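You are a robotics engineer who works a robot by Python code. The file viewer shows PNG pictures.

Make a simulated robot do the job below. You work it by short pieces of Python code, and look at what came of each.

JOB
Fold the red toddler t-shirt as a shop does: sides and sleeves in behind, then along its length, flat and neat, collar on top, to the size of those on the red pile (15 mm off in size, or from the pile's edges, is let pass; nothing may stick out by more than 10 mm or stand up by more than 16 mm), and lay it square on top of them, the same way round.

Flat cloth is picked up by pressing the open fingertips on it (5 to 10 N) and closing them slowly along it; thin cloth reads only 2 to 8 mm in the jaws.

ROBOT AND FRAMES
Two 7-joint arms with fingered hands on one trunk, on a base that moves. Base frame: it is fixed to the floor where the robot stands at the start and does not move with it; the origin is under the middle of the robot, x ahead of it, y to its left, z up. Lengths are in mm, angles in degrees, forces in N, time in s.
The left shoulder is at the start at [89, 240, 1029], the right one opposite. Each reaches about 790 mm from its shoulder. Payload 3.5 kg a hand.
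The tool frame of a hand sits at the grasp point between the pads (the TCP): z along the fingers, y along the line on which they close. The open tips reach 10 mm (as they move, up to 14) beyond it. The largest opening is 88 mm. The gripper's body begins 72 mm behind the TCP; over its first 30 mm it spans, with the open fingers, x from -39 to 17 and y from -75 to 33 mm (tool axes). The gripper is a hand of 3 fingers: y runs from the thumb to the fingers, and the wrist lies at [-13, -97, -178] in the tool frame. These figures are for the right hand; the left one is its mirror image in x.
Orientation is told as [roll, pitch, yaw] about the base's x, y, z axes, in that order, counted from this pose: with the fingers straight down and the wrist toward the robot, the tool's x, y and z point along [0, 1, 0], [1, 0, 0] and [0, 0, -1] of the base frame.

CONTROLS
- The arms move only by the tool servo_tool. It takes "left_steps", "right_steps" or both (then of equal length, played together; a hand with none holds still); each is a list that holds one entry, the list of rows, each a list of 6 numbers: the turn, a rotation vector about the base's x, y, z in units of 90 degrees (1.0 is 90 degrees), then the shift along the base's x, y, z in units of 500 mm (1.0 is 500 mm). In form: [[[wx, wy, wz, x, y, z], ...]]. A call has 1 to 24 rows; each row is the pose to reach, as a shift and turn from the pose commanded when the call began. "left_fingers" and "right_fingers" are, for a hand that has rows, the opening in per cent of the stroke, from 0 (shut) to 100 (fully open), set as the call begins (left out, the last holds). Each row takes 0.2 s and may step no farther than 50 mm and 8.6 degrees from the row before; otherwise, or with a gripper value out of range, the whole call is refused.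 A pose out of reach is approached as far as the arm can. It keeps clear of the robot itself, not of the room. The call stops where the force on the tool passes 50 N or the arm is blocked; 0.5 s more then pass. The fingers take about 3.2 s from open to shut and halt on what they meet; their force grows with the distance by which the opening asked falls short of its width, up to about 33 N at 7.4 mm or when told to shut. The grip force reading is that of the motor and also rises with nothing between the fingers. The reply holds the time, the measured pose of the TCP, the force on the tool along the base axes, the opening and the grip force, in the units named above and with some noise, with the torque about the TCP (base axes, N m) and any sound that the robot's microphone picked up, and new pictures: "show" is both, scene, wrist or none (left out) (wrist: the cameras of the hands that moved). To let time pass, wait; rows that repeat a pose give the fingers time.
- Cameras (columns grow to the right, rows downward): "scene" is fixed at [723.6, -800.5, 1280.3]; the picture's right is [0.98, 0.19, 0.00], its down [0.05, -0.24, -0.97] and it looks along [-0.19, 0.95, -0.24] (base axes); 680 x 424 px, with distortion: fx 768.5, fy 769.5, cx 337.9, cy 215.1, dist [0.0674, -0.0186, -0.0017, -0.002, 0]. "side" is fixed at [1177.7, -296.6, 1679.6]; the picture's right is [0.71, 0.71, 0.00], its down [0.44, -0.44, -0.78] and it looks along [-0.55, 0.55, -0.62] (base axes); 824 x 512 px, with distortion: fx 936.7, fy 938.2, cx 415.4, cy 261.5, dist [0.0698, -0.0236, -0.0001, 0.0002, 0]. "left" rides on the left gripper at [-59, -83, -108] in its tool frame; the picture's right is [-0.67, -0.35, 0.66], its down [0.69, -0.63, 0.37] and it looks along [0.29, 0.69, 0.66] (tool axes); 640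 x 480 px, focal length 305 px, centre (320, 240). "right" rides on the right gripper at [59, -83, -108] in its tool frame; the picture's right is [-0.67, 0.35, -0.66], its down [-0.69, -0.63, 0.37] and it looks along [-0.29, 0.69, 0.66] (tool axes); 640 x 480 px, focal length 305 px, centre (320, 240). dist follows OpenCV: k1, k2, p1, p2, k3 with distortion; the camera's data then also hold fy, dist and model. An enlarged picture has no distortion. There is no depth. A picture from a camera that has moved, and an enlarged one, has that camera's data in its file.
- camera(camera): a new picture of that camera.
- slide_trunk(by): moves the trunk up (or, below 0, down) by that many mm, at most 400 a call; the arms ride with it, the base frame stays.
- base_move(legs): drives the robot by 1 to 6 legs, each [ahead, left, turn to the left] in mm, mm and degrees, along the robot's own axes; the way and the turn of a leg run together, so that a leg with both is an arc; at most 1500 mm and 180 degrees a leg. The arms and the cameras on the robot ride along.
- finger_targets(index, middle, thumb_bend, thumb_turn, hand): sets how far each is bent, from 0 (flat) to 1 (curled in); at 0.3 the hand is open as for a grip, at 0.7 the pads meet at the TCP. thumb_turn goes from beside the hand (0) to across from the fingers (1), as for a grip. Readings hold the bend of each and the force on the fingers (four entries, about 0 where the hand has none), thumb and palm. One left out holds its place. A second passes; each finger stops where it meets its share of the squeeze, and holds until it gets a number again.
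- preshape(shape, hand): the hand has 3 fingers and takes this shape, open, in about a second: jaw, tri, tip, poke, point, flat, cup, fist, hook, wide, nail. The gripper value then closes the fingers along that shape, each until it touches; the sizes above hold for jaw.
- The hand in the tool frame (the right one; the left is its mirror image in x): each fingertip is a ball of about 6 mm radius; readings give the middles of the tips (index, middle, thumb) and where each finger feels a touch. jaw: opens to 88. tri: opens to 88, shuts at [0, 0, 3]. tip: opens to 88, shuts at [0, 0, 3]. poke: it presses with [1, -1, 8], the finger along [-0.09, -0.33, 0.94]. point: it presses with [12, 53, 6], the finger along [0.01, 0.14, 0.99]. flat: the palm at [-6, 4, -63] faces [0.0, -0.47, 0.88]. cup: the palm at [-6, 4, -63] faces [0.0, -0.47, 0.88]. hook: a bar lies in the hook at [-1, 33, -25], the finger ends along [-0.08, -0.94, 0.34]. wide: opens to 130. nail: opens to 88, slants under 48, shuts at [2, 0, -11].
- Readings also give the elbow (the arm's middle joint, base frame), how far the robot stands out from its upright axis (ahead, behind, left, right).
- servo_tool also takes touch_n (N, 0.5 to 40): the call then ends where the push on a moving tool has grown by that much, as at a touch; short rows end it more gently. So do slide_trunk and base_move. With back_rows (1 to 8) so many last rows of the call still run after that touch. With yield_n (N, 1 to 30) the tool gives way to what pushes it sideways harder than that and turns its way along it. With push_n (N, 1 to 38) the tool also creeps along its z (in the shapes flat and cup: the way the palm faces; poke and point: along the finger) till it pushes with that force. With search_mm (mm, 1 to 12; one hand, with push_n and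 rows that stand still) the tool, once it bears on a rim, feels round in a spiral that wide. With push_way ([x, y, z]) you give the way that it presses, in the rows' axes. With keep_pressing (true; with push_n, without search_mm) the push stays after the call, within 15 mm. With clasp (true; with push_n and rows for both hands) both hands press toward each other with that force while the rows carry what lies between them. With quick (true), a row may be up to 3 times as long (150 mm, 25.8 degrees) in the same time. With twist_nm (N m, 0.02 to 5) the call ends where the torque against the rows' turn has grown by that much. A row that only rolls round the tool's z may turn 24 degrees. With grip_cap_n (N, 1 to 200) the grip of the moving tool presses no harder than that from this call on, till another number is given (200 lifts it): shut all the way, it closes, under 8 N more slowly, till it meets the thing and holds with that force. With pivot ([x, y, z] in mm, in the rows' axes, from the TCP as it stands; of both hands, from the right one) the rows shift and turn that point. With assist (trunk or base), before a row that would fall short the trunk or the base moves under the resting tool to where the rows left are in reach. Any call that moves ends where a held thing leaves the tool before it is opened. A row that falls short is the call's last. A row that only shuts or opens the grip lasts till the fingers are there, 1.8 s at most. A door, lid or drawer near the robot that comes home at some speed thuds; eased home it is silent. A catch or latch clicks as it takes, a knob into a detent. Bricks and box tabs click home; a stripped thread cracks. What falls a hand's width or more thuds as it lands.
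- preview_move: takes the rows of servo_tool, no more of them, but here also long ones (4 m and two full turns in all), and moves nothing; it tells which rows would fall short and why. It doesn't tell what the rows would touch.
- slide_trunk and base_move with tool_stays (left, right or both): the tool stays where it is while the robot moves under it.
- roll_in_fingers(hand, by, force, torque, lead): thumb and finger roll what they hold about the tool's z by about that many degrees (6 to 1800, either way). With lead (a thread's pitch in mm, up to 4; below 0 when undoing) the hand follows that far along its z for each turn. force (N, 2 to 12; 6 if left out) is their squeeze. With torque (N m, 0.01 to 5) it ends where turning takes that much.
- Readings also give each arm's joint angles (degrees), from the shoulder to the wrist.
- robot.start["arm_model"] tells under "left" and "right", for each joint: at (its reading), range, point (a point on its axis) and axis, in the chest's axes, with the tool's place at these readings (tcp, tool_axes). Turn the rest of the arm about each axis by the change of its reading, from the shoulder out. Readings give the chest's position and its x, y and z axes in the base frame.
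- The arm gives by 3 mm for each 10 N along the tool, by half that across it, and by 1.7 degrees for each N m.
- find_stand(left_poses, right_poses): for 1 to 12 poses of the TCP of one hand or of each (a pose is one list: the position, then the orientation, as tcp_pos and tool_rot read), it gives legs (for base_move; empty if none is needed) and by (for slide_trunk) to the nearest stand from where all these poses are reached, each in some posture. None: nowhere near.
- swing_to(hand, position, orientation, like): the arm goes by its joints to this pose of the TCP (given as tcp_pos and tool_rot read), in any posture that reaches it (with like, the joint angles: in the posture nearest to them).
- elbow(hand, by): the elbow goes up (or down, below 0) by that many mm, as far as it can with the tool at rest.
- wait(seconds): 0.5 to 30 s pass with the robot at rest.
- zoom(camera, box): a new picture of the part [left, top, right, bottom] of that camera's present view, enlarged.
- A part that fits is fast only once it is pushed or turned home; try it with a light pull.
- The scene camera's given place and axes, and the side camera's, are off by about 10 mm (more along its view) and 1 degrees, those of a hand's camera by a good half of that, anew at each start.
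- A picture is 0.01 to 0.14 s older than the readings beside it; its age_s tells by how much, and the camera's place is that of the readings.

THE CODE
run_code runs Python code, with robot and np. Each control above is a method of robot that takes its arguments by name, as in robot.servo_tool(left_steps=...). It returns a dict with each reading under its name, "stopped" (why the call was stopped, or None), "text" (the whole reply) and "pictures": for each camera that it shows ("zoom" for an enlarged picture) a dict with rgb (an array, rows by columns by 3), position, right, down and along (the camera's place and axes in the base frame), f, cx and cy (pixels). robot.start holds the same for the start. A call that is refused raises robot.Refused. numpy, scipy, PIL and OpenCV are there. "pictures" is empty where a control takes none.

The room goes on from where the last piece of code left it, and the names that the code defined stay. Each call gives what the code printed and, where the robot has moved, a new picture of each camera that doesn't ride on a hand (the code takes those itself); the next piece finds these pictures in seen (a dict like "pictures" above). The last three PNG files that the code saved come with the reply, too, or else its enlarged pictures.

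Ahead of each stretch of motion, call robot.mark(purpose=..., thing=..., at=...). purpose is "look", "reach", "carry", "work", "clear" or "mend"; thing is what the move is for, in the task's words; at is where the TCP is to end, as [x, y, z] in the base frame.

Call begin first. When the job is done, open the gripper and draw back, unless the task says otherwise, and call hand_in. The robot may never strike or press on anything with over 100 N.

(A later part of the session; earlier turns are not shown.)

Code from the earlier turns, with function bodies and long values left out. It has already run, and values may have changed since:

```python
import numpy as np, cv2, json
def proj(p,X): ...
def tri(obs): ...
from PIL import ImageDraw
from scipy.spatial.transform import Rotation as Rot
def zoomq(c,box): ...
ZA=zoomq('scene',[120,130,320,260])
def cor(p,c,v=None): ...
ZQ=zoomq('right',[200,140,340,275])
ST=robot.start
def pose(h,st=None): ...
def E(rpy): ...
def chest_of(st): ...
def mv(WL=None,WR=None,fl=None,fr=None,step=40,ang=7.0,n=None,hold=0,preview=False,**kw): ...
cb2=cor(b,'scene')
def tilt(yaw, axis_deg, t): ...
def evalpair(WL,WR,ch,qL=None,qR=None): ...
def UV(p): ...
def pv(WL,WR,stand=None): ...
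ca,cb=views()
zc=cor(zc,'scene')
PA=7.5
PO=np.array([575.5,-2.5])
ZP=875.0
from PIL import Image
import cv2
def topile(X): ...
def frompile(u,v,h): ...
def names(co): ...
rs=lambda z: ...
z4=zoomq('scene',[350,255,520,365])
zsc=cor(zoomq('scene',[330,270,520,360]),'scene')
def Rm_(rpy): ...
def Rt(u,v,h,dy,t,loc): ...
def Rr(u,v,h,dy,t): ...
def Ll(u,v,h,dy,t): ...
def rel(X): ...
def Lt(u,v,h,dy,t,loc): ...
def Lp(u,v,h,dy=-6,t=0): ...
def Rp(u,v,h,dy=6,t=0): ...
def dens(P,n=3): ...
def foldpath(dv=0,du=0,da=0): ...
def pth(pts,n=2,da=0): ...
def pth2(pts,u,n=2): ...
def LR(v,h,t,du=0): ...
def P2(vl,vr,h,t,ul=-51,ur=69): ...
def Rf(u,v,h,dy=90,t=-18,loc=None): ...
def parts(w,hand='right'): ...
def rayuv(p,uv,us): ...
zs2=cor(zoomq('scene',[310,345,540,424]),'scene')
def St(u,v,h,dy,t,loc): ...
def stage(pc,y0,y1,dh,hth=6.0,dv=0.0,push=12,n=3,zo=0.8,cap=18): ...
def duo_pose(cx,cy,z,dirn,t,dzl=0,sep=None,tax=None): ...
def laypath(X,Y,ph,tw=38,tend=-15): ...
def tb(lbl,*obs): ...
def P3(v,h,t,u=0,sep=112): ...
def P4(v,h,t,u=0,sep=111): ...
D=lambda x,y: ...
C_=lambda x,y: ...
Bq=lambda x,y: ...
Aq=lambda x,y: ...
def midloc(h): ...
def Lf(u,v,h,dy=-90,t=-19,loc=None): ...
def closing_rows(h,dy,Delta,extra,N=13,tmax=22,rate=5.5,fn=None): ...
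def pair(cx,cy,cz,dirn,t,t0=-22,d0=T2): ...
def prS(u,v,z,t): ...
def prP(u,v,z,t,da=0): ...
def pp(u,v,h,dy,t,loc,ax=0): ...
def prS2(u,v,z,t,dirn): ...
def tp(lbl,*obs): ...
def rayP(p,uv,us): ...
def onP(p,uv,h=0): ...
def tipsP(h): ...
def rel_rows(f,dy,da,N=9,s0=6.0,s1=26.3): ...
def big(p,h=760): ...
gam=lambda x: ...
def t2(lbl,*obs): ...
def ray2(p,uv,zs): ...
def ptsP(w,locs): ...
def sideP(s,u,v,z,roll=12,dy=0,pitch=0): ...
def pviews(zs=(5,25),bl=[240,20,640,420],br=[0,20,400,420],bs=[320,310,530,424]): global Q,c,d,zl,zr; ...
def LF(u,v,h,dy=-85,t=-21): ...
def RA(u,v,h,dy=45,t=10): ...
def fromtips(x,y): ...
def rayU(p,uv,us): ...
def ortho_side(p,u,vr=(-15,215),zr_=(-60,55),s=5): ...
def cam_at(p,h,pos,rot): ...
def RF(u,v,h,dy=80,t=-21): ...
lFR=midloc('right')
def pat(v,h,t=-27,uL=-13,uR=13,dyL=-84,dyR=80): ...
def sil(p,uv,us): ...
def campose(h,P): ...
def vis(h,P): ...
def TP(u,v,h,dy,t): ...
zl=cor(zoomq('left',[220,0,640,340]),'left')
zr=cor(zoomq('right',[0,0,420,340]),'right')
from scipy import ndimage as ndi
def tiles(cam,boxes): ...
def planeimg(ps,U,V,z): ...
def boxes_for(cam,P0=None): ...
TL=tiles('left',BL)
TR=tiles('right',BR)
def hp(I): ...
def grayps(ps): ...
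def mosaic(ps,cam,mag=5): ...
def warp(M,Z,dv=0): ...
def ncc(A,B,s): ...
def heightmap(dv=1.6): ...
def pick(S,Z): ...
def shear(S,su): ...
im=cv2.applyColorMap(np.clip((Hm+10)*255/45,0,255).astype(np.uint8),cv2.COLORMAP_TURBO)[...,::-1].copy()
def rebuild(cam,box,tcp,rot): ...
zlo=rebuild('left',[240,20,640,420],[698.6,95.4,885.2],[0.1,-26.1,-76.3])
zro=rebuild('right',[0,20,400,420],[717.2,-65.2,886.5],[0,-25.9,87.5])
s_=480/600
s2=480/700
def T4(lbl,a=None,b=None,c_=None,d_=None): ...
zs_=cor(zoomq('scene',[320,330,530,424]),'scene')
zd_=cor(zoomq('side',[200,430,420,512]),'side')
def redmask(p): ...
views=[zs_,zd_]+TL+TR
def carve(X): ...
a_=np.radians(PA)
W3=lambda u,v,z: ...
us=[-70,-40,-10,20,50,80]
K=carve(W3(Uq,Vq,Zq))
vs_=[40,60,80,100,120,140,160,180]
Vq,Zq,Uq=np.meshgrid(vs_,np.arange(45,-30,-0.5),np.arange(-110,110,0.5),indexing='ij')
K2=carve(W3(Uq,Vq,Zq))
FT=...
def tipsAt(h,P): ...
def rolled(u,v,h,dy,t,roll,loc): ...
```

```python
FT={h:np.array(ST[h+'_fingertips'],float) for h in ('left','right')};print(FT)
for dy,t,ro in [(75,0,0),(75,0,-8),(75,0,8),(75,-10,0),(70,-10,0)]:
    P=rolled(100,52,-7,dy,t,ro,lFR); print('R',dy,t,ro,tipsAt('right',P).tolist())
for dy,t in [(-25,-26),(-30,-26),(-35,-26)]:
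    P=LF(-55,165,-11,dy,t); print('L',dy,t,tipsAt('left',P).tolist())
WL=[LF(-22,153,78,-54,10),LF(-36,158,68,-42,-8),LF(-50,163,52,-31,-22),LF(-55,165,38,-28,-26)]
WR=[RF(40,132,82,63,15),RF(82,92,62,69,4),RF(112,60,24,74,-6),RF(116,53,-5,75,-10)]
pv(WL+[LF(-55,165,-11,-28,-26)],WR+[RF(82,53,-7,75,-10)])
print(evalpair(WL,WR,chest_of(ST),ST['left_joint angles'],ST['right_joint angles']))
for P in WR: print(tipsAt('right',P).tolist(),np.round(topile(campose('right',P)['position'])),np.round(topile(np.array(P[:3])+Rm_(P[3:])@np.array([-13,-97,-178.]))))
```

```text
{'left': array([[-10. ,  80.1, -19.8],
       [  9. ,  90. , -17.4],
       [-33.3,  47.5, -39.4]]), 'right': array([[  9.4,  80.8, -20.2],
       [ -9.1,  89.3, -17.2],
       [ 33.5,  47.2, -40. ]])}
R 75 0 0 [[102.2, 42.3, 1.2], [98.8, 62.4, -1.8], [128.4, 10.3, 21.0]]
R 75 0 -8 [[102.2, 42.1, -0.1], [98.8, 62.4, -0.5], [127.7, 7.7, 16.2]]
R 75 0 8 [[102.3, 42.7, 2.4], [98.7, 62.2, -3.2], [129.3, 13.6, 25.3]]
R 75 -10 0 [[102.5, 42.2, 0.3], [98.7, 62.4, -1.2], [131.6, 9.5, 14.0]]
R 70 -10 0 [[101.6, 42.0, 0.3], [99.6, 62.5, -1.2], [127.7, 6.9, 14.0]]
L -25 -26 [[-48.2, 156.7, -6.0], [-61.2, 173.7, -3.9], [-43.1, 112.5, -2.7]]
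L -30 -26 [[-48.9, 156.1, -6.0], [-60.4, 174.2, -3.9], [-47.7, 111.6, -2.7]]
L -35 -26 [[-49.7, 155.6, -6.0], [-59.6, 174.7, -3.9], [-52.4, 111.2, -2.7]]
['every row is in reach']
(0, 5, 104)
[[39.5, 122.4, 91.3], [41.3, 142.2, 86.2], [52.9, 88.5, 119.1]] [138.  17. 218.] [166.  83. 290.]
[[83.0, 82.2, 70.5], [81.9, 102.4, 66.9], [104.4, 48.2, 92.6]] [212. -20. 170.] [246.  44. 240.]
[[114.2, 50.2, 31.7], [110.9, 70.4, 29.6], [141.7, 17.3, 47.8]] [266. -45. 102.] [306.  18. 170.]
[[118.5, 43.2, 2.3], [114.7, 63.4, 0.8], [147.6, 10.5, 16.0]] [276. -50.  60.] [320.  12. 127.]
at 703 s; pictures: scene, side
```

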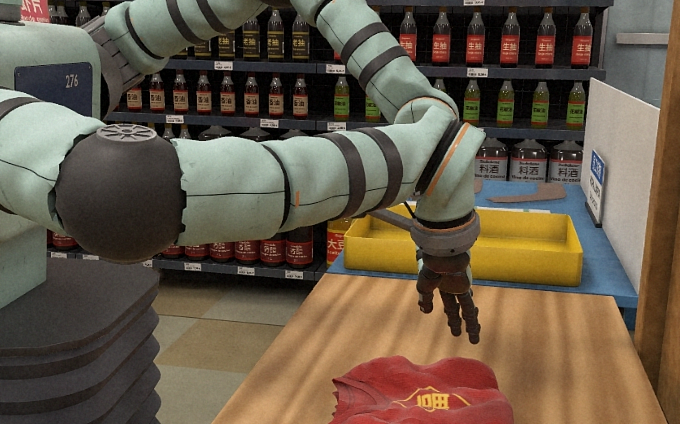

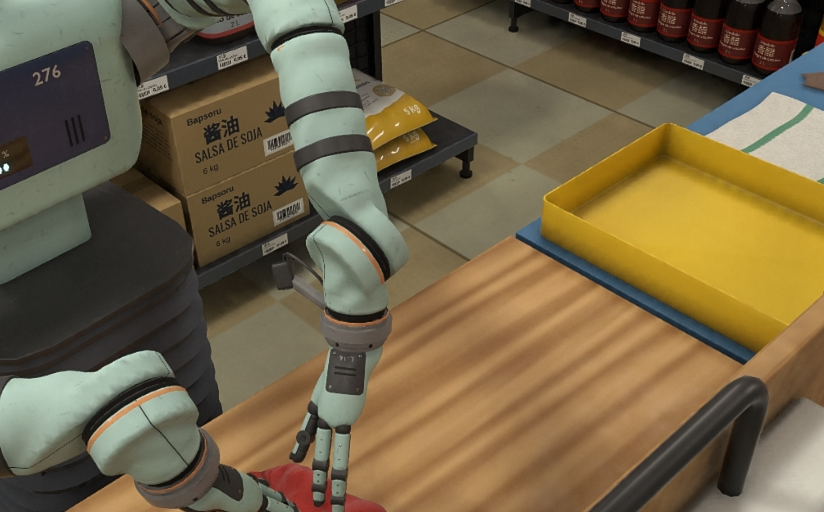

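```python
WL=[LF(-22,152,78,-54,10),LF(-34,154,68,-42,-8),LF(-47,155,52,-30,-20),LF(-52,155,34,-26,-24)]
WR=[RF(40,132,82,63,15),RF(82,92,62,69,4),RF(112,60,24,74,-6),RF(114,54,-6,75,-10)]
robot.mark(purpose='reach',thing='red toddler t-shirt (left roll, right hem corner)',at=[round(x) for x in WR[-1][:3]])
r=mv(WL,WR,step=32,ang=5.5)
print(tipsP('left'),tipsP('right'))
zl=cor(zoomq('left',[200,40,640,370]),'left'); zr=cor(zoomq('right',[100,100,380,310]),'right'); c=cor(zoomq('scene',[320,310,530,424]),'scene'); d=cor(zoomq('side',[200,420,420,512]),'side')
Image.fromarray(np.hstack([gam(big(zl,600)),gam(big(zr,600))])).save('zh.png')
Image.fromarray(np.hstack([gam(rs(c)),gam(rs(d))])).save('zc.png')
print('cams',topile(zl['position']),topile(zr['position']))
```

```text
t 705.8 stopped: None
left [655.3, 91.6, 863.0] [0.3, -23.7, -18.6] F [0.1, -0.3, 1.1] w 80.6 g 0.0 ff [0.0, 0.0, 0.0, 0.0, 0.0, 0.0] q [  86.   33. -116.  102.   13.  -66.  142.]
right [634.1, -188.4, 842.2] [-0.2, -10.0, 82.5] F [0.2, -0.9, 1.6] w 0.0 g 0.2 ff [0.0, 0.0, 0.0, 0.1, 0.1, 0.0] q [ 32.  55. -37.  82. 126. -69. -54.]
  > left joints allow a turn about the tool's z of: [60.0, -100.0]
  > right joints allow a turn about the tool's z of: [40.0, -190.0]
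[[-45.  145.7  38.3]
 [-57.7 163.   40.2]
 [-40.6 101.6  43. ]] [[116.   44.4   1.1]
 [112.2  64.6  -0.3]
 [145.   11.6  14.7]]
cams [-82.2 -52.6  54.9] [272.7 -47.5  60.7]
at 706 s; pictures: scene, side, zh.png, zc.png
```

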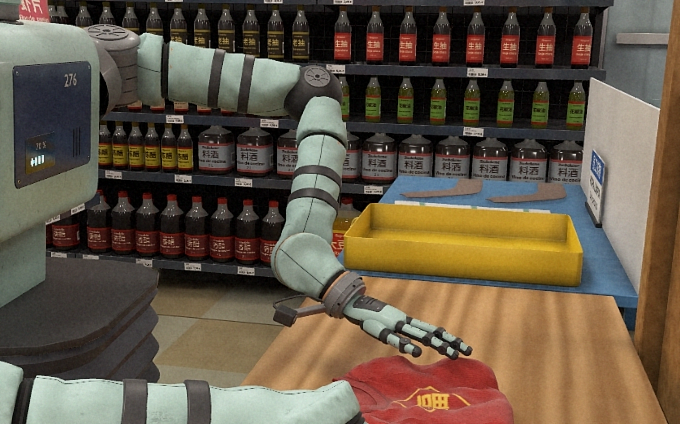

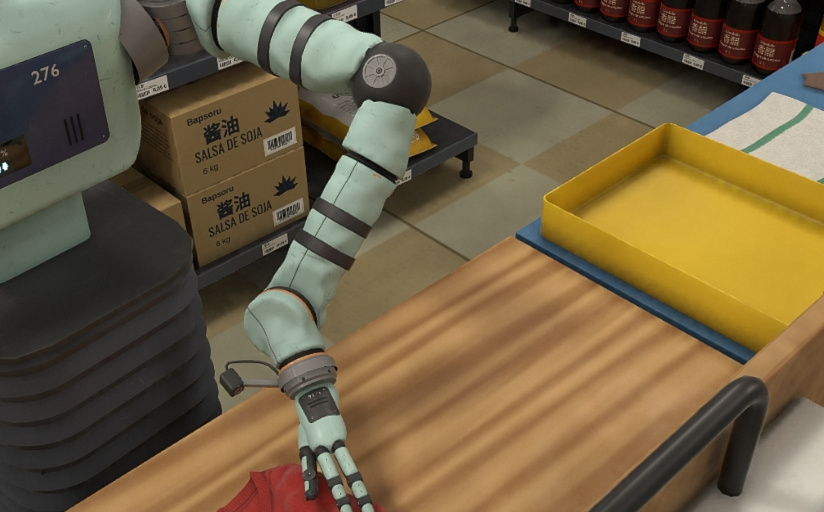

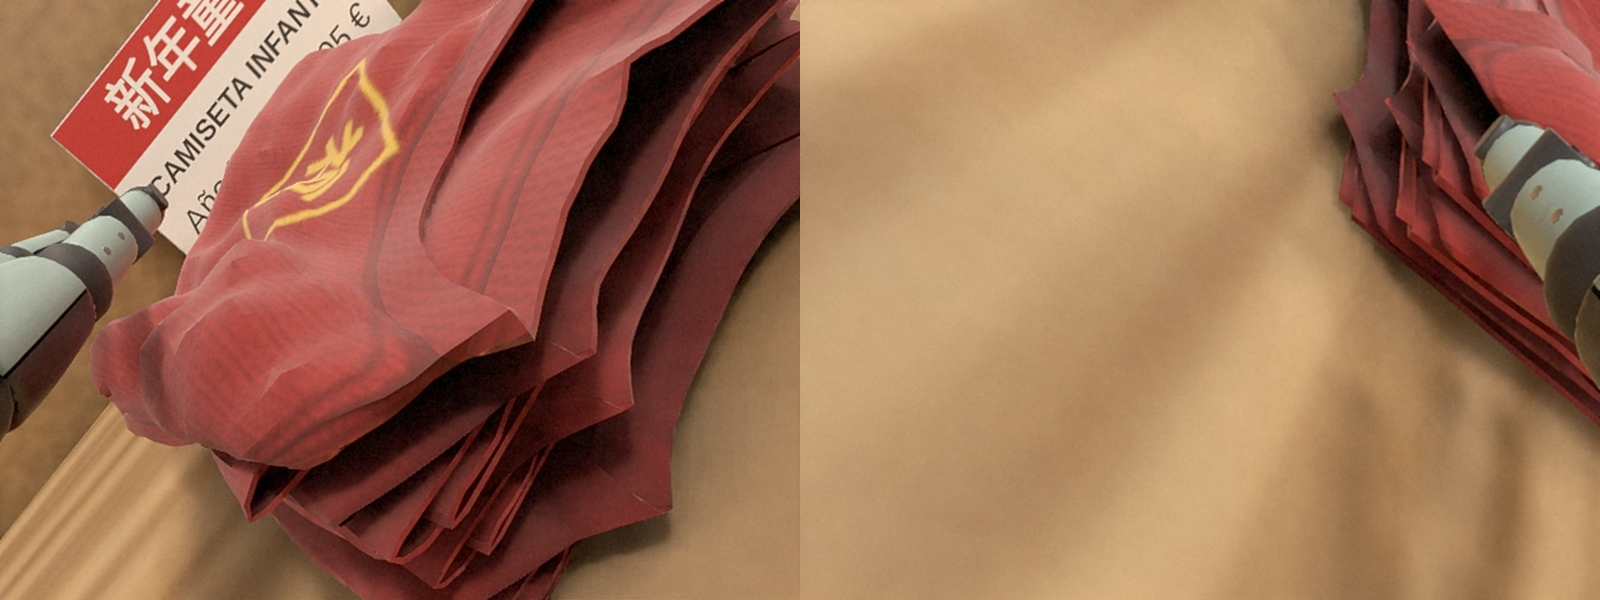

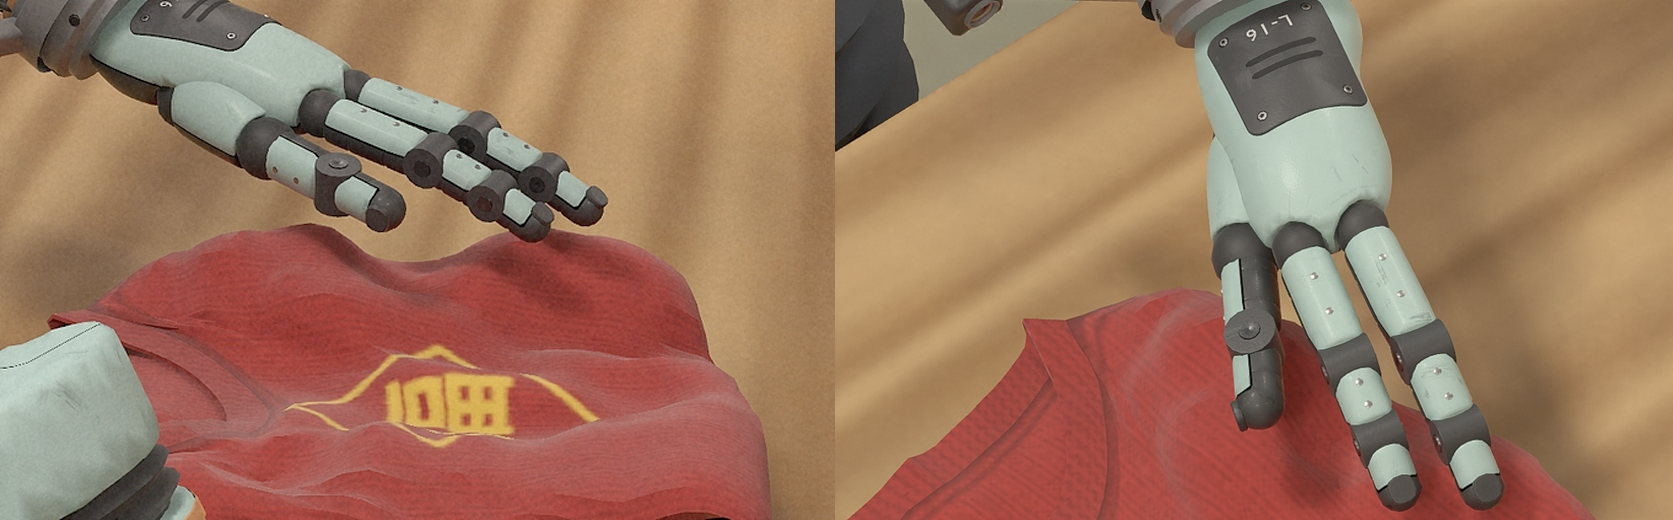

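```python
def ortho_end(p,v,ur=(-115,125),zr_=(-55,55),s=5):
    U_,Z=np.meshgrid(np.arange(ur[0],ur[1],1/s),np.arange(zr_[1],zr_[0],-1/s))
    uv=proj(p,W3(U_,v+0*U_,Z)).astype(np.float32); I=Image.fromarray(gam(cv2.remap(p['rgb'],uv[...,0],uv[...,1],cv2.INTER_CUBIC))); dr=ImageDraw.Draw(I,'RGBA')
    for z in range(int(np.ceil(zr_[0]/10)*10),zr_[1],10): y=(zr_[1]-z)*s; dr.line([(0,y),(I.width,y)],fill=(255,255,255,60)); dr.text((2,y-10),str(z),fill='white')
    for u in range(int(np.ceil(ur[0]/10)*10),ur[1],10): x=(u-ur[0])*s; dr.line([(x,0),(x,I.height)],fill=(255,255,255,60)); dr.text((x+2,2),str(u),fill='white')
    return np.array(I)
pl0=cor(robot.camera(camera='left')['pictures']['left'],'left'); pr0=cor(zoomq('right',[220,60,460,240]),'right')
Image.fromarray(np.hstack([gam(big(pl0,650)),gam(big(pr0,650))])).save('zh.png')
Image.fromarray(np.vstack([ortho_end(pl0,40),ortho_end(zl,75)])).save('o.png')
```

```text
at 706 s; pictures: zh.png, o.png
```

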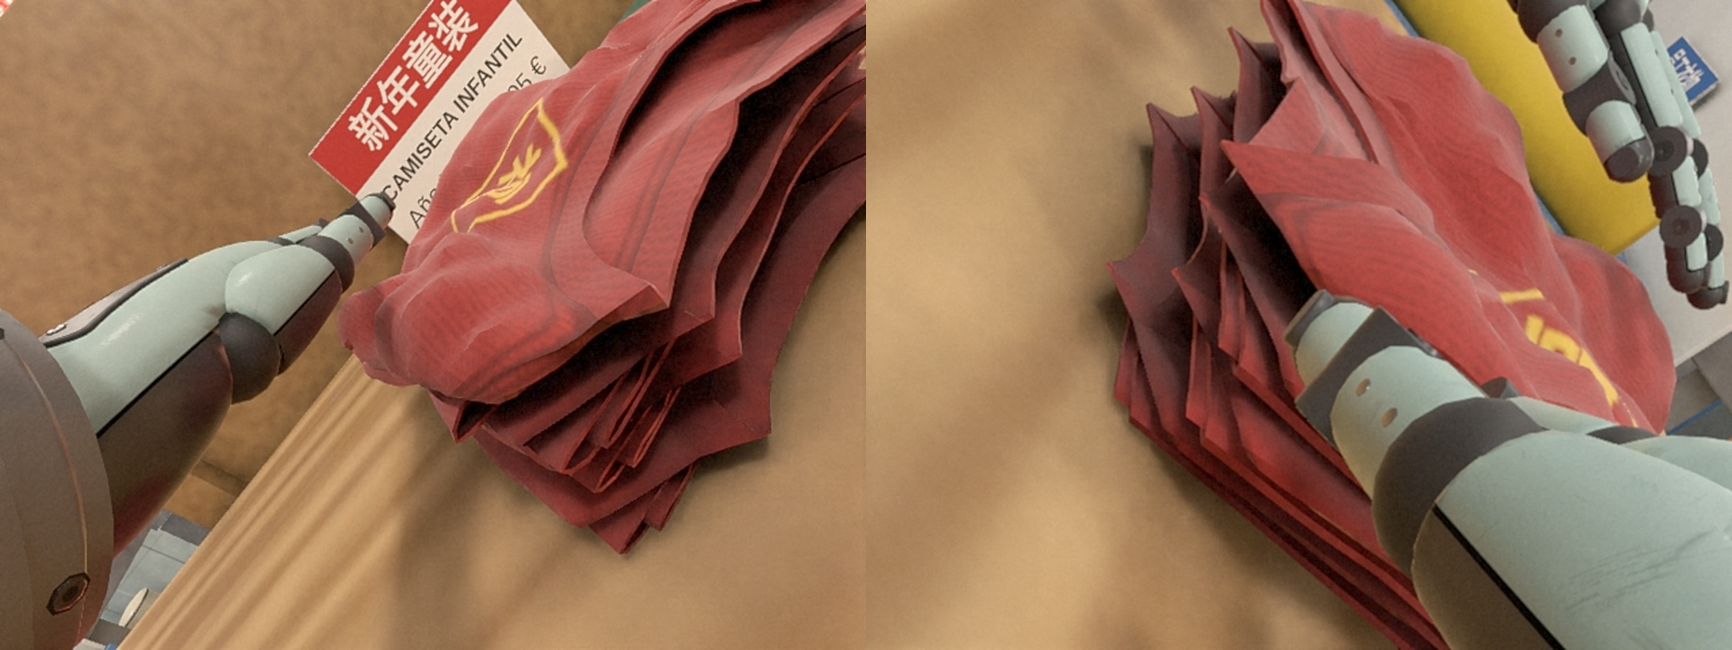

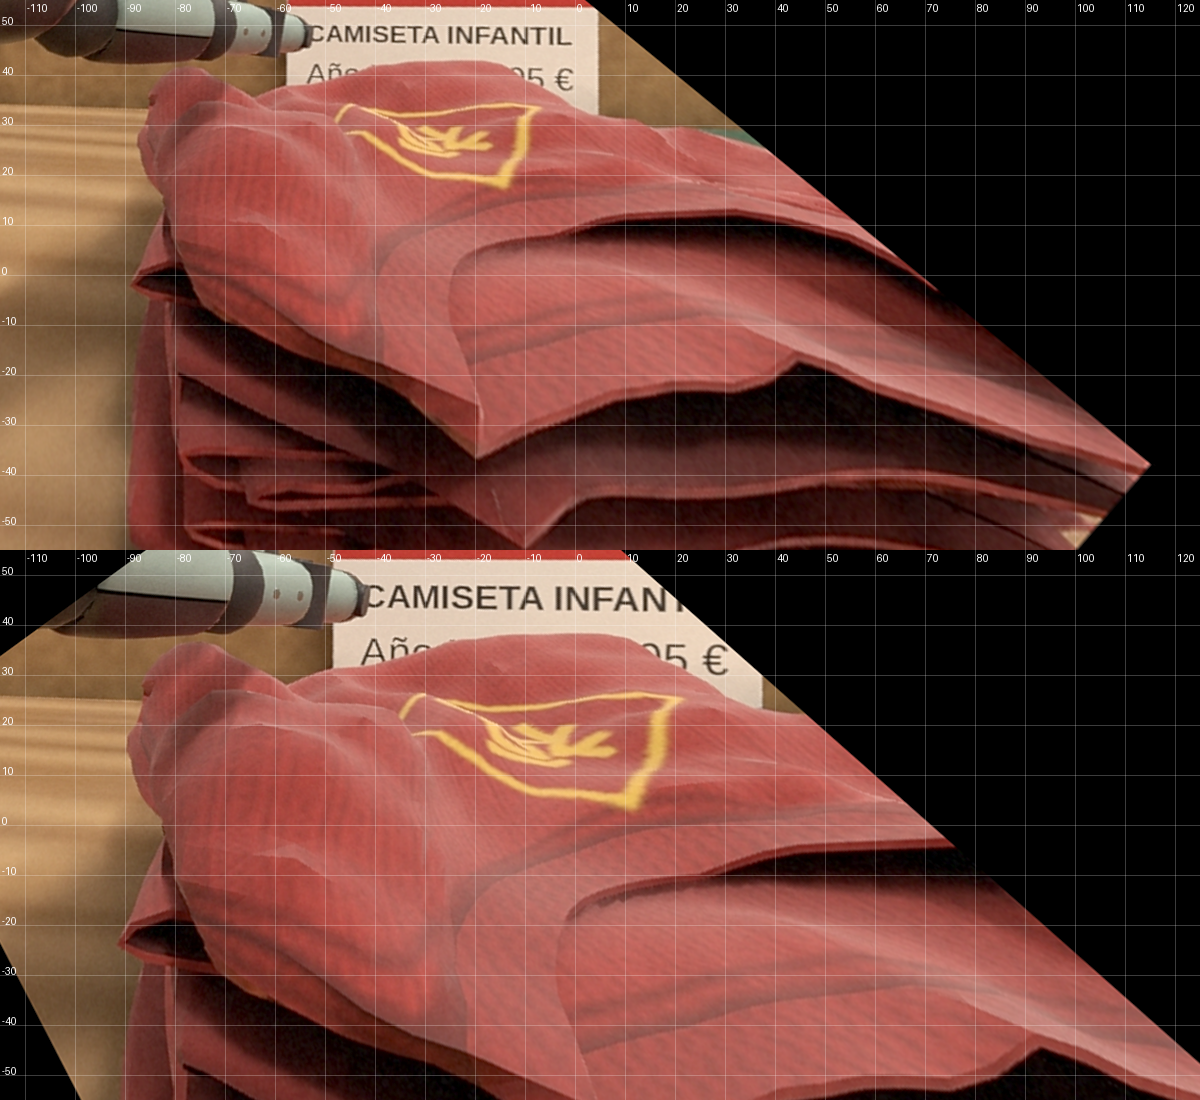

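```python
WL=[LF(-60,155,29,-17,-24),LF(-61,155,14,-19,-24),LF(-61,155,0,-22,-24),LF(-61,155,-11,-23,-24),LF(-61,155,-11.5,-23,-24),LF(-61,155,-12,-23,-24)]
WR=[RF(113,54,-6.5,75,-10),RF(111,54,-7,75,-10),RF(108,54,-7,75,-10),RF(103,54,-7.5,75,-10),RF(91,54,-9,75,-10),RF(76,54,-10,75,-10)]
print(evalpair(WL,WR,chest_of(ST),ST['left_joint angles'],ST['right_joint angles']))
robot.mark(purpose='work',thing='red toddler t-shirt (press the left roll flat, tuck the hem corner)',at=[round(x) for x in WR[-1][:3]])
r=mv(WL,WR,step=9,ang=4,hold=1)
print(tipsP('left'),tipsP('right'))
zl=cor(zoomq('left',[200,0,640,330]),'left'); zr=cor(zoomq('right',[180,40,460,250]),'right'); c=cor(zoomq('scene',[320,310,530,424]),'scene'); d=cor(zoomq('side',[200,420,420,512]),'side')
Image.fromarray(np.hstack([gam(big(zl,600)),gam(big(zr,600))])).save('zh.png')
Image.fromarray(np.hstack([gam(rs(c)),gam(rs(d))])).save('zc.png')
print('cams',topile(zl['position']),topile(zr['position']))
```

```text
(0, 29, 185)
t 708.8 stopped: None
left [654.6, 97.3, 818.3] [-0.3, -24.4, -15.3] F [-1.0, -0.8, 2.8] w 80.6 g 0.1 ff [0.0, 0.1, 0.0, 0.1, 0.1, 0.0] q [  80.   30. -117.   95.    9.  -68.  147.]
right [628.5, -151.8, 838.9] [-0.2, -10.0, 82.5] F [1.5, -0.9, 0.9] w 0.0 g 0.0 ff [0.0, 0.1, 0.1, 0.1, 0.0, 0.0] q [ 33.  52. -39.  85. 120. -65. -49.]
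  > left joints allow a turn about the tool's z of: [60.0, -100.0]
  > right joints allow a turn about the tool's z of: [180.0, -200.0]
[[-54.2 147.6  -4.2]
 [-67.7 163.7  -6. ]
 [-47.7 103.4  -1. ]] [[ 79.   43.6  -2.2]
 [ 75.2  63.8  -3.6]
 [108.   10.8  11.4]]
cams [-81.1 -52.8   9.4] [235.7 -48.3  57.4]
at 709 s; pictures: scene, side, zh.png, zc.png
```

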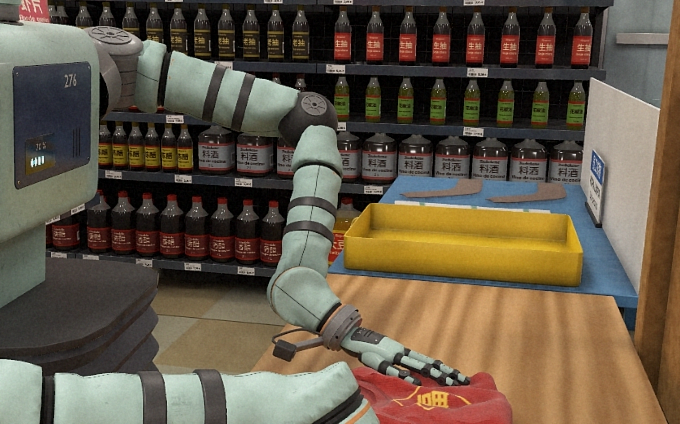

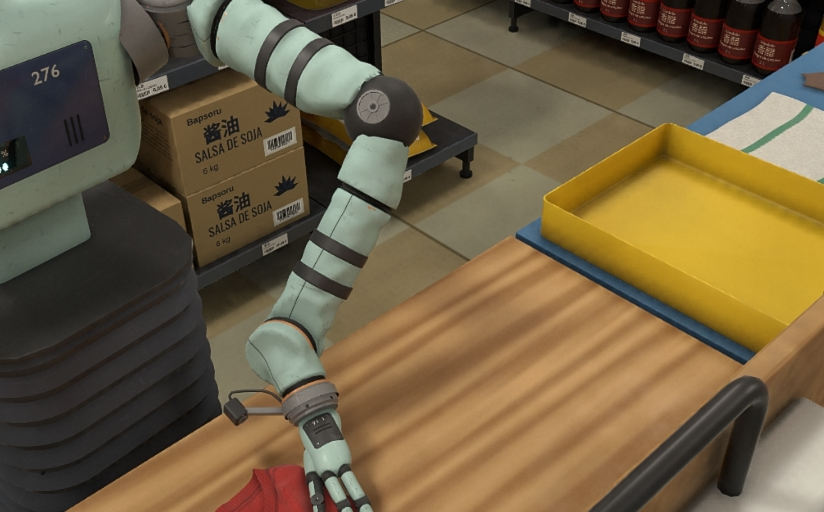

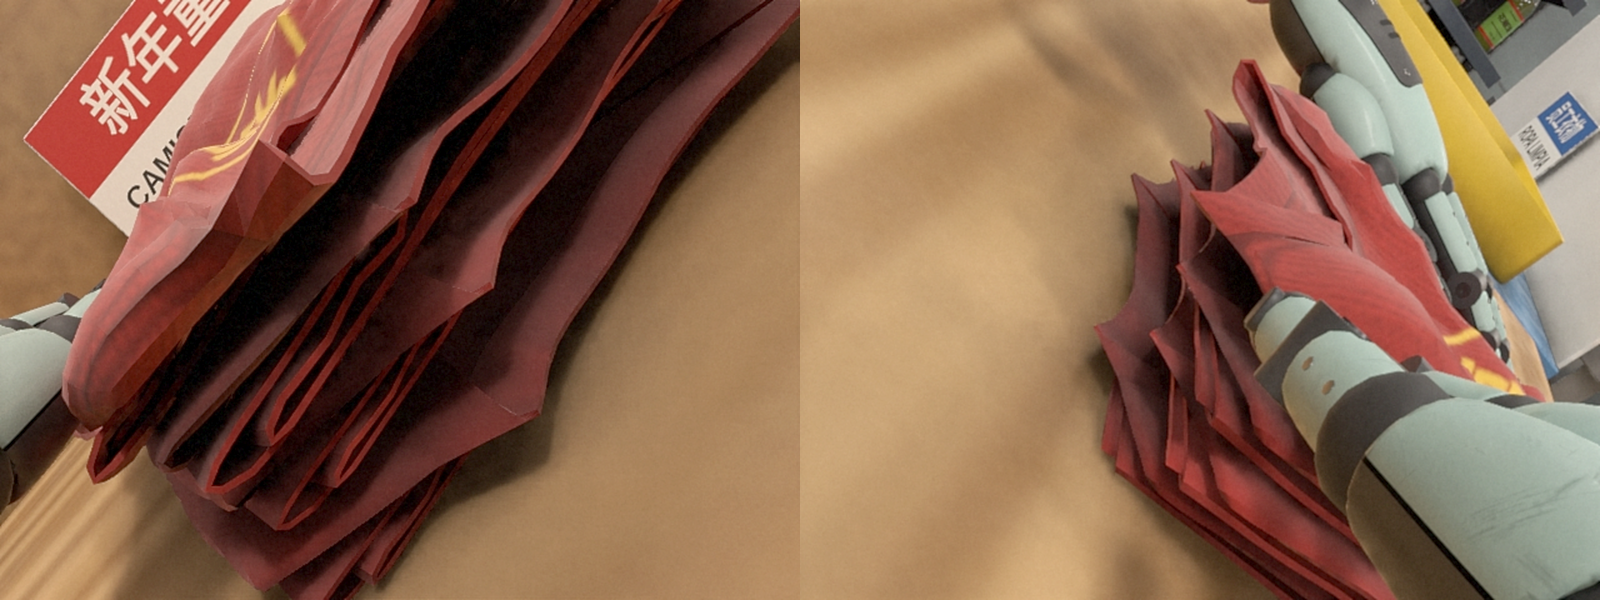

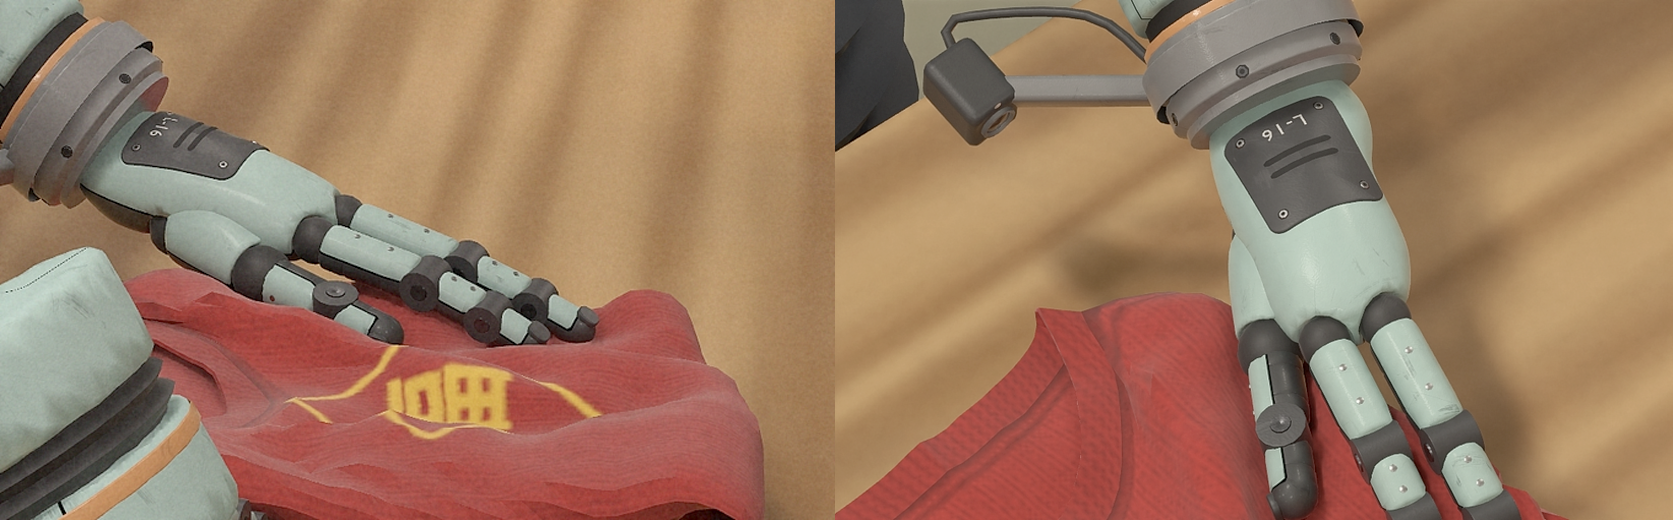

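```python
WL=[LF(-61,155,-15,-23,-24),LF(-61,155,-16,-23,-24),LF(-61,155,-16,-23,-24),LF(-61,155,-4,-23,-24),LF(-60,155,16,-24,-24),LF(-55,155,38,-26,-24)]
WR=[RF(69,54,-10.5,75,-10),RF(69,54,-6,75,-10),RF(76,54,-2,75,-10),RF(92,54,-1,75,-10),RF(108,58,2,75,-10),RF(120,78,22,75,-10)]
print(evalpair(WL,WR,chest_of(ST),ST['left_joint angles'],ST['right_joint angles']))
r=mv(WL,WR,step=9,ang=4)
print(tipsP('left'),tipsP('right'))
zl1=cor(zoomq('left',[200,40,640,370]),'left'); zr1=cor(zoomq('right',[220,40,500,250]),'right'); c=cor(zoomq('scene',[320,310,530,424]),'scene'); d=cor(zoomq('side',[200,420,420,512]),'side')
Image.fromarray(np.hstack([gam(big(zl1,600)),gam(big(zr1,600))])).save('zh.png')
Image.fromarray(np.hstack([gam(rs(c)),gam(rs(d))])).save('zc.png')
Image.fromarray(np.vstack([ortho_end(zl1,75),ortho_end(zl1,150)])).save('o.png')
print('cams',topile(zl1['position']),topile(zr1['position']))
```

```text
(0, 29, 179)
t 711.6 stopped: None
left [656.1, 94.5, 866.6] [0.2, -23.6, -18.4] F [-1.0, -0.7, 0.1] w 80.6 g 0.1 ff [0.0, 0.0, 0.1, 0.0, 0.0, 0.1] q [  86.   34. -116.  102.   13.  -66.  142.]
right [659.0, -191.4, 870.2] [0.4, -9.9, 82.4] F [0.9, 0.4, -0.2] w 0.0 g 0.1 ff [0.1, 0.0, 0.0, 0.0, 0.0, 0.0] q [ 37.  55. -37.  78. 129. -74. -51.]
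  > left joints allow a turn about the tool's z of: [60.0, -100.0]
  > right joints allow a turn about the tool's z of: [160.0, -190.0]
[[-49.5 147.8  43.8]
 [-60.3 163.4  43. ]
 [-43.3 102.2  45.8]] [[122.3  69.   29.1]
 [118.5  89.2  27.4]
 [151.3  36.4  42.9]]
cams [-84.5 -51.4  59. ] [279.1 -22.3  89.4]
at 712 s; pictures: scene, side, zh.png, zc.png, o.png
```

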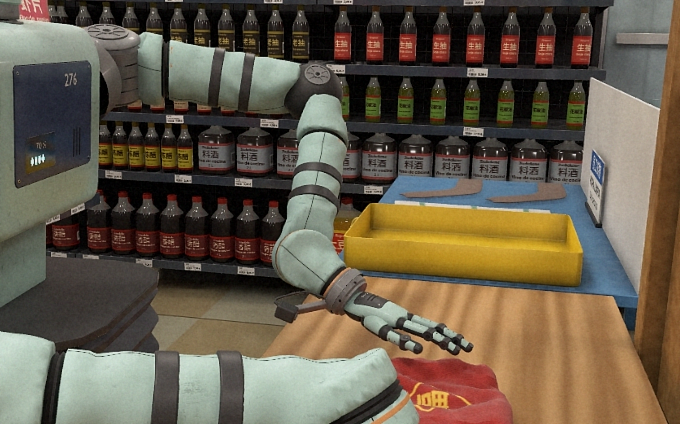

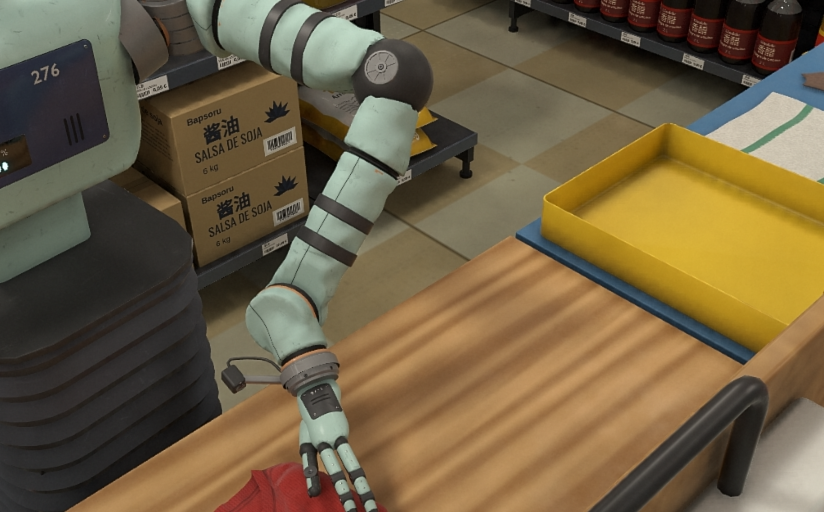

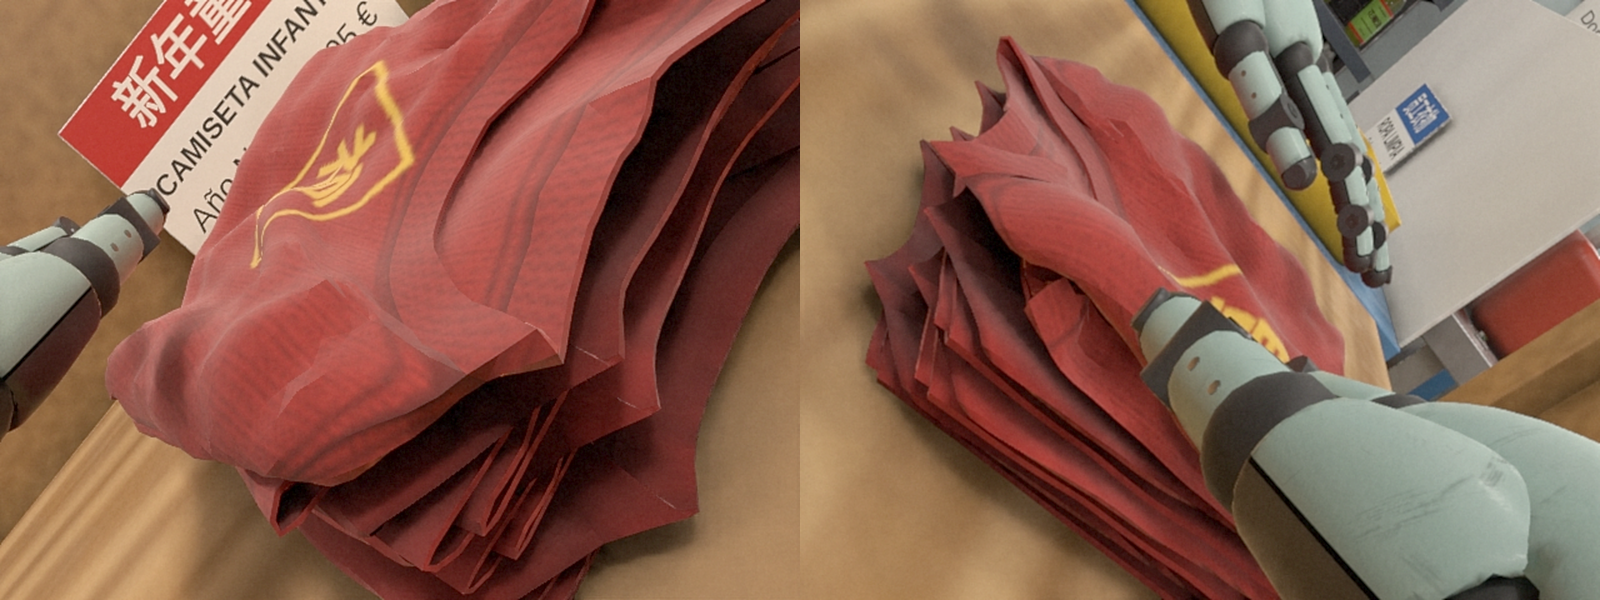

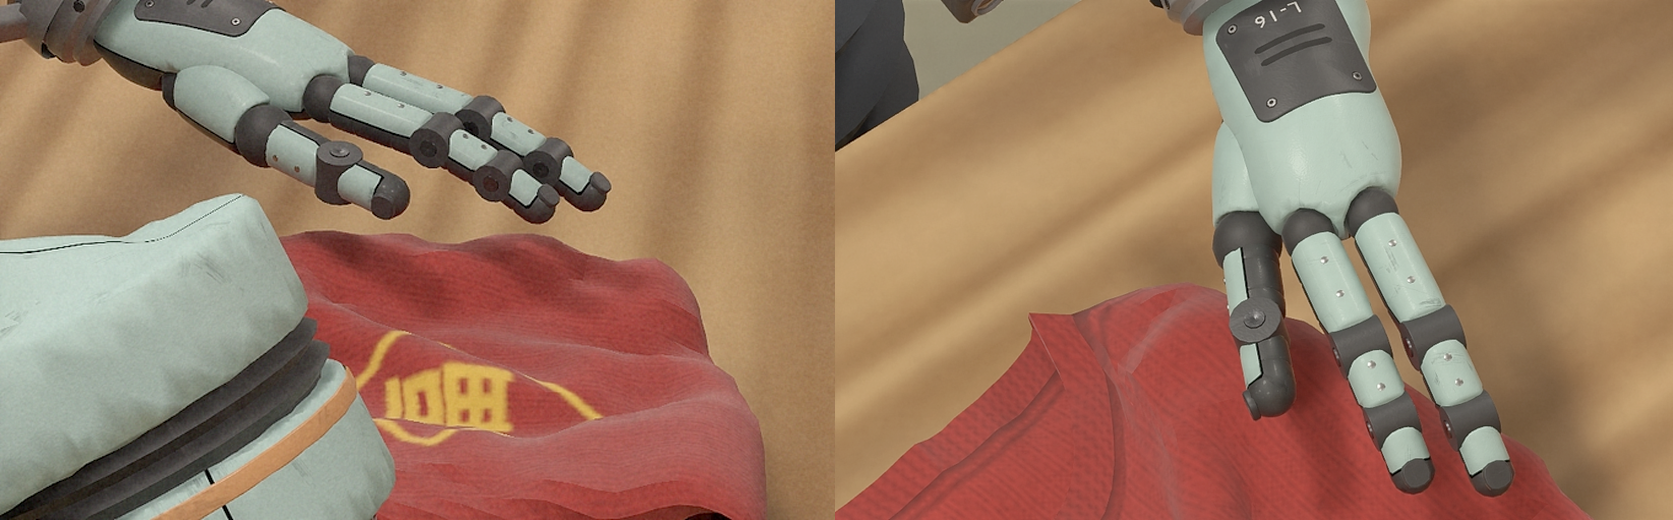

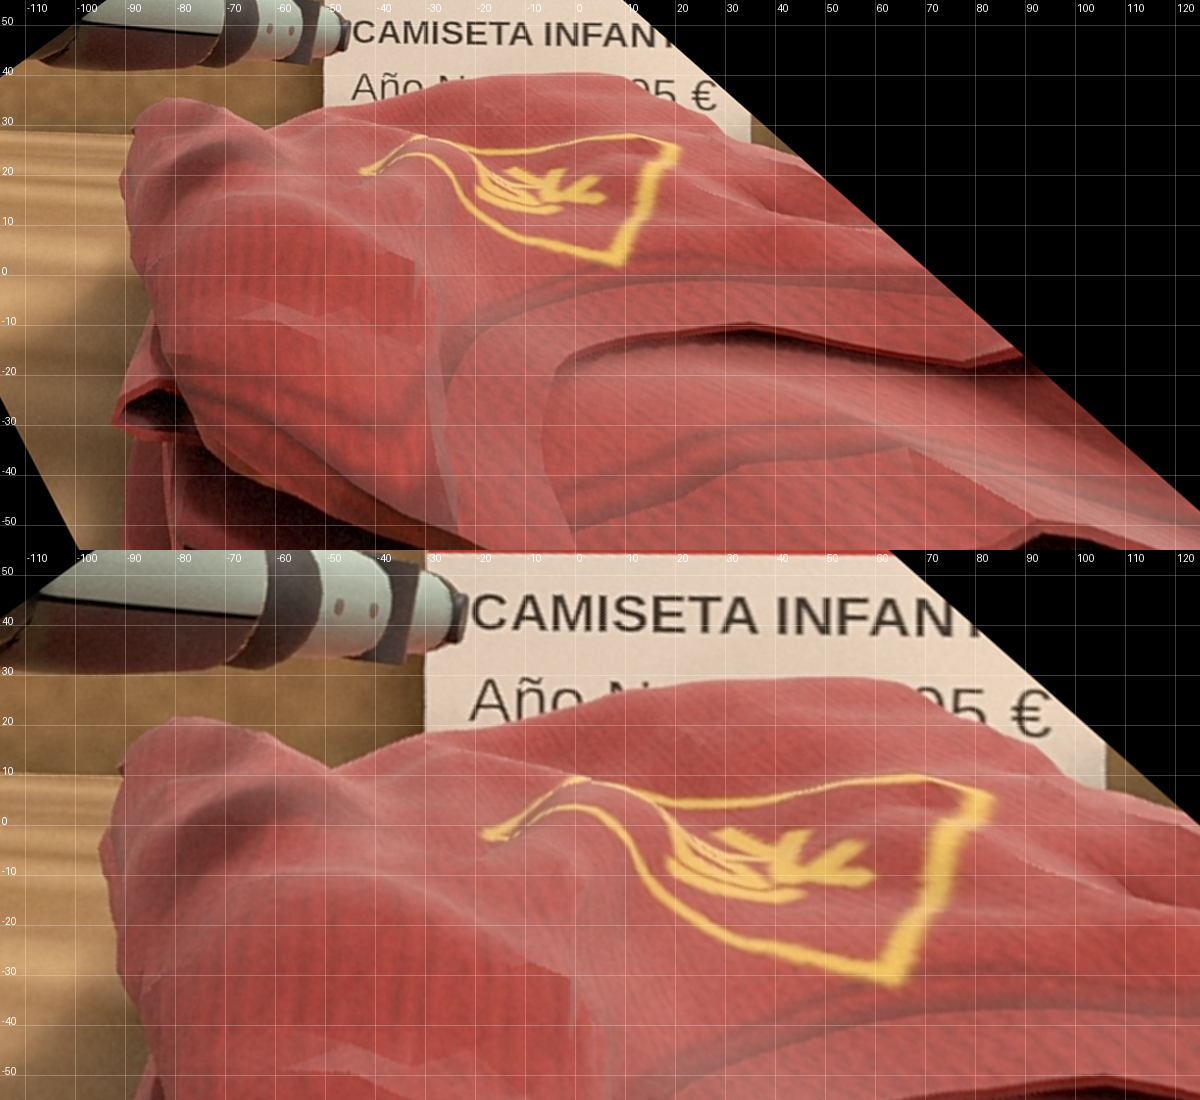

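```python
import os,glob
fs=sorted(glob.glob('*.png'),key=os.path.getmtime); print(len(fs),fs[:12],fs[-12:])
im=Image.open([f for f in fs if 'zoom' in f][-1]); print(im.info)
names=[k for k,v in globals().items() if isinstance(v,dict) and 'rgb' in v and 'position' in v]
print([(k,np.round(topile(globals()[k]['position'])).astype(int).tolist()) for k in names])
```

```text
27 ['left0.png', 'right0.png', 'z1.png', 'z3.png', 'o1.png', 'o2.png', 'o3.png', 'left.png', 'right.png', 'c.png', 'z2.png', 'zz.png'] ['zl.png', 's0.png', 'zr.png', 'zs.png', 'tips.png', 'hands.png', 'z.png', 'b.png', 'a.png', 'zh.png', 'zc.png', 'o.png']
Traceback (most recent call last):
  File "code400", line 3, in <module>
    im=Image.open([f for f in fs if 'zoom' in f][-1]); print(im.info)
                  ~~~~~~~~~~~~~~~~~~~~~~~~~~~~~~^^^^
IndexError: list index out of range
at 712 s; pictures: none, as the robot has not moved
```

```python
def walk(o,name,depth=0):
    if isinstance(o,dict) and 'rgb' in o and 'position' in o: yield name,o
    elif depth<3 and isinstance(o,dict):
        for k,v in list(o.items()):
            if isinstance(v,(dict,list,tuple)): yield from walk(v,f'{name}[{k!r}]',depth+1)
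    elif depth<2 and isinstance(o,(list,tuple)) and len(o)<40:
        for i,v in enumerate(o):
            if isinstance(v,(dict,list,tuple)): yield from walk(v,f'{name}[{i}]',depth+1)
found=[]
for k,v in list(globals().items()):
    if k.startswith('_') or k in ('TL','TR','GL','GR','views','found'): continue
    if isinstance(v,(dict,list,tuple)): found+=list(walk(v,k))
seen_ids=set();F2=[]
for n_,p in found:
    if id(p['rgb']) in seen_ids: continue
    seen_ids.add(id(p['rgb']));F2.append((n_,p))
print(len(F2))
for n_,p in F2: print(n_,np.round(topile(p['position'])).astype(int).tolist(),int(p['f']))
print(fs)
```

```text
64
seen['scene'] [810, 43, 405] 768
seen['side'] [370, 559, 805] 936
c [809, 50, 405] 2496
Z1 [-94, -244, 281] 732
Z2 [810, 43, 405] 1423
Z3 [-390, -230, 297] 472
ZA [810, 43, 405] 2508
ZB [370, 559, 805] 4813
ZC [370, 559, 805] 4813
ZL [-390, -230, 297] 697
ZR [-94, -244, 281] 697
ZD [370, 559, 805] 1684
a [-205, 54, 8] 366
b [190, 49, 8] 366
ZQ [-94, -244, 281] 1084
d [367, 558, 805] 3526
P1['left'] [-673, -63, 466] 305
P1['right'] [-378, -75, 451] 305
ZR1 [-378, -75, 451] 488
ZL1 [-673, -63, 466] 813
Q['left'] [-205, 56, 72] 305
Q['right'] [189, 55, 74] 305
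cS [809, 50, 405] 768
cD [367, 558, 805] 936
ca [367, 558, 805] 1803
cb [809, 50, 405] 1941
cb2 [809, 50, 405] 5267
pl [-215, -130, 78] 305
pr [-140, -78, 77] 305
za [-346, -77, 370] 418
zb [367, 558, 805] 2664
zc [809, 50, 405] 1975
cR0 [-92, -242, 282] 305
c0 [809, 50, 405] 768
zr [236, -48, 57] 697
ps [809, 50, 405] 768
zd [367, 558, 805] 1690
zs_ [809, 50, 405] 2496
zd_ [367, 558, 805] 3528
sd [367, 558, 805] 936
p [189, 6, 63] 457
obs[0][0] [-326, 96, 76] 697
obs[1][0] [-351, -198, 103] 1084
zl [-81, -53, 9] 443
zd2 [367, 558, 805] 3881
z1 [-315, 123, 111] 542
z2 [-318, -167, 115] 976
z3 [370, 559, 805] 3003
z4 [810, 43, 405] 2966
zsc [809, 50, 405] 2756
s0['right'] [-92, -242, 282] 305
s0['left'] [-386, -238, 303] 305
s0['side'] [367, 558, 805] 936
pl_ [-310, 38, 61] 305
pr_ [97, 56, 208] 305
zs2 [809, 50, 405] 2280
ML [-98, 31, 238] 1525
MR [97, 39, 231] 1525
zlo [-204, 57, 72] 366
zro [190, 55, 74] 366
pl0 [-82, -53, 55] 305
pr0 [273, -48, 61] 813
zl1 [-84, -51, 59] 443
zr1 [279, -22, 89] 697
['left0.png', 'right0.png', 'z1.png', 'z3.png', 'o1.png', 'o2.png', 'o3.png', 'left.png', 'right.png', 'c.png', 'z2.png', 'zz.png', 'h.png', 'm.png', 'st.png', 'zl.png', 's0.png', 'zr.png', 'zs.png', 'tips.png', 'hands.png', 'z.png', 'b.png', 'a.png', 'zh.png', 'zc.png', 'o.png']
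at 712 s; pictures: none, as the robot has not moved
```

```python
ims=[]
for n_,p in [('ZA',cor(ZA,'scene')),('ZQ',cor(ZQ,'right')),('cb2',cb2),('z4',cor(z4,'scene')),('zsc',zsc),('zs2',zs2),('cb',cb),('zc',zc)]:
    I=Image.fromarray(gam(big(p,380))); ImageDraw.Draw(I).text((5,5),n_,fill='white'); ims.append(np.array(I.resize((560,380))))
Image.fromarray(np.vstack([np.hstack(ims[:3]),np.hstack(ims[3:6]),np.hstack(ims[6:]+[ims[0]*0])])).save('a.png')
```

```text
at 712 s; pictures: a.png
```

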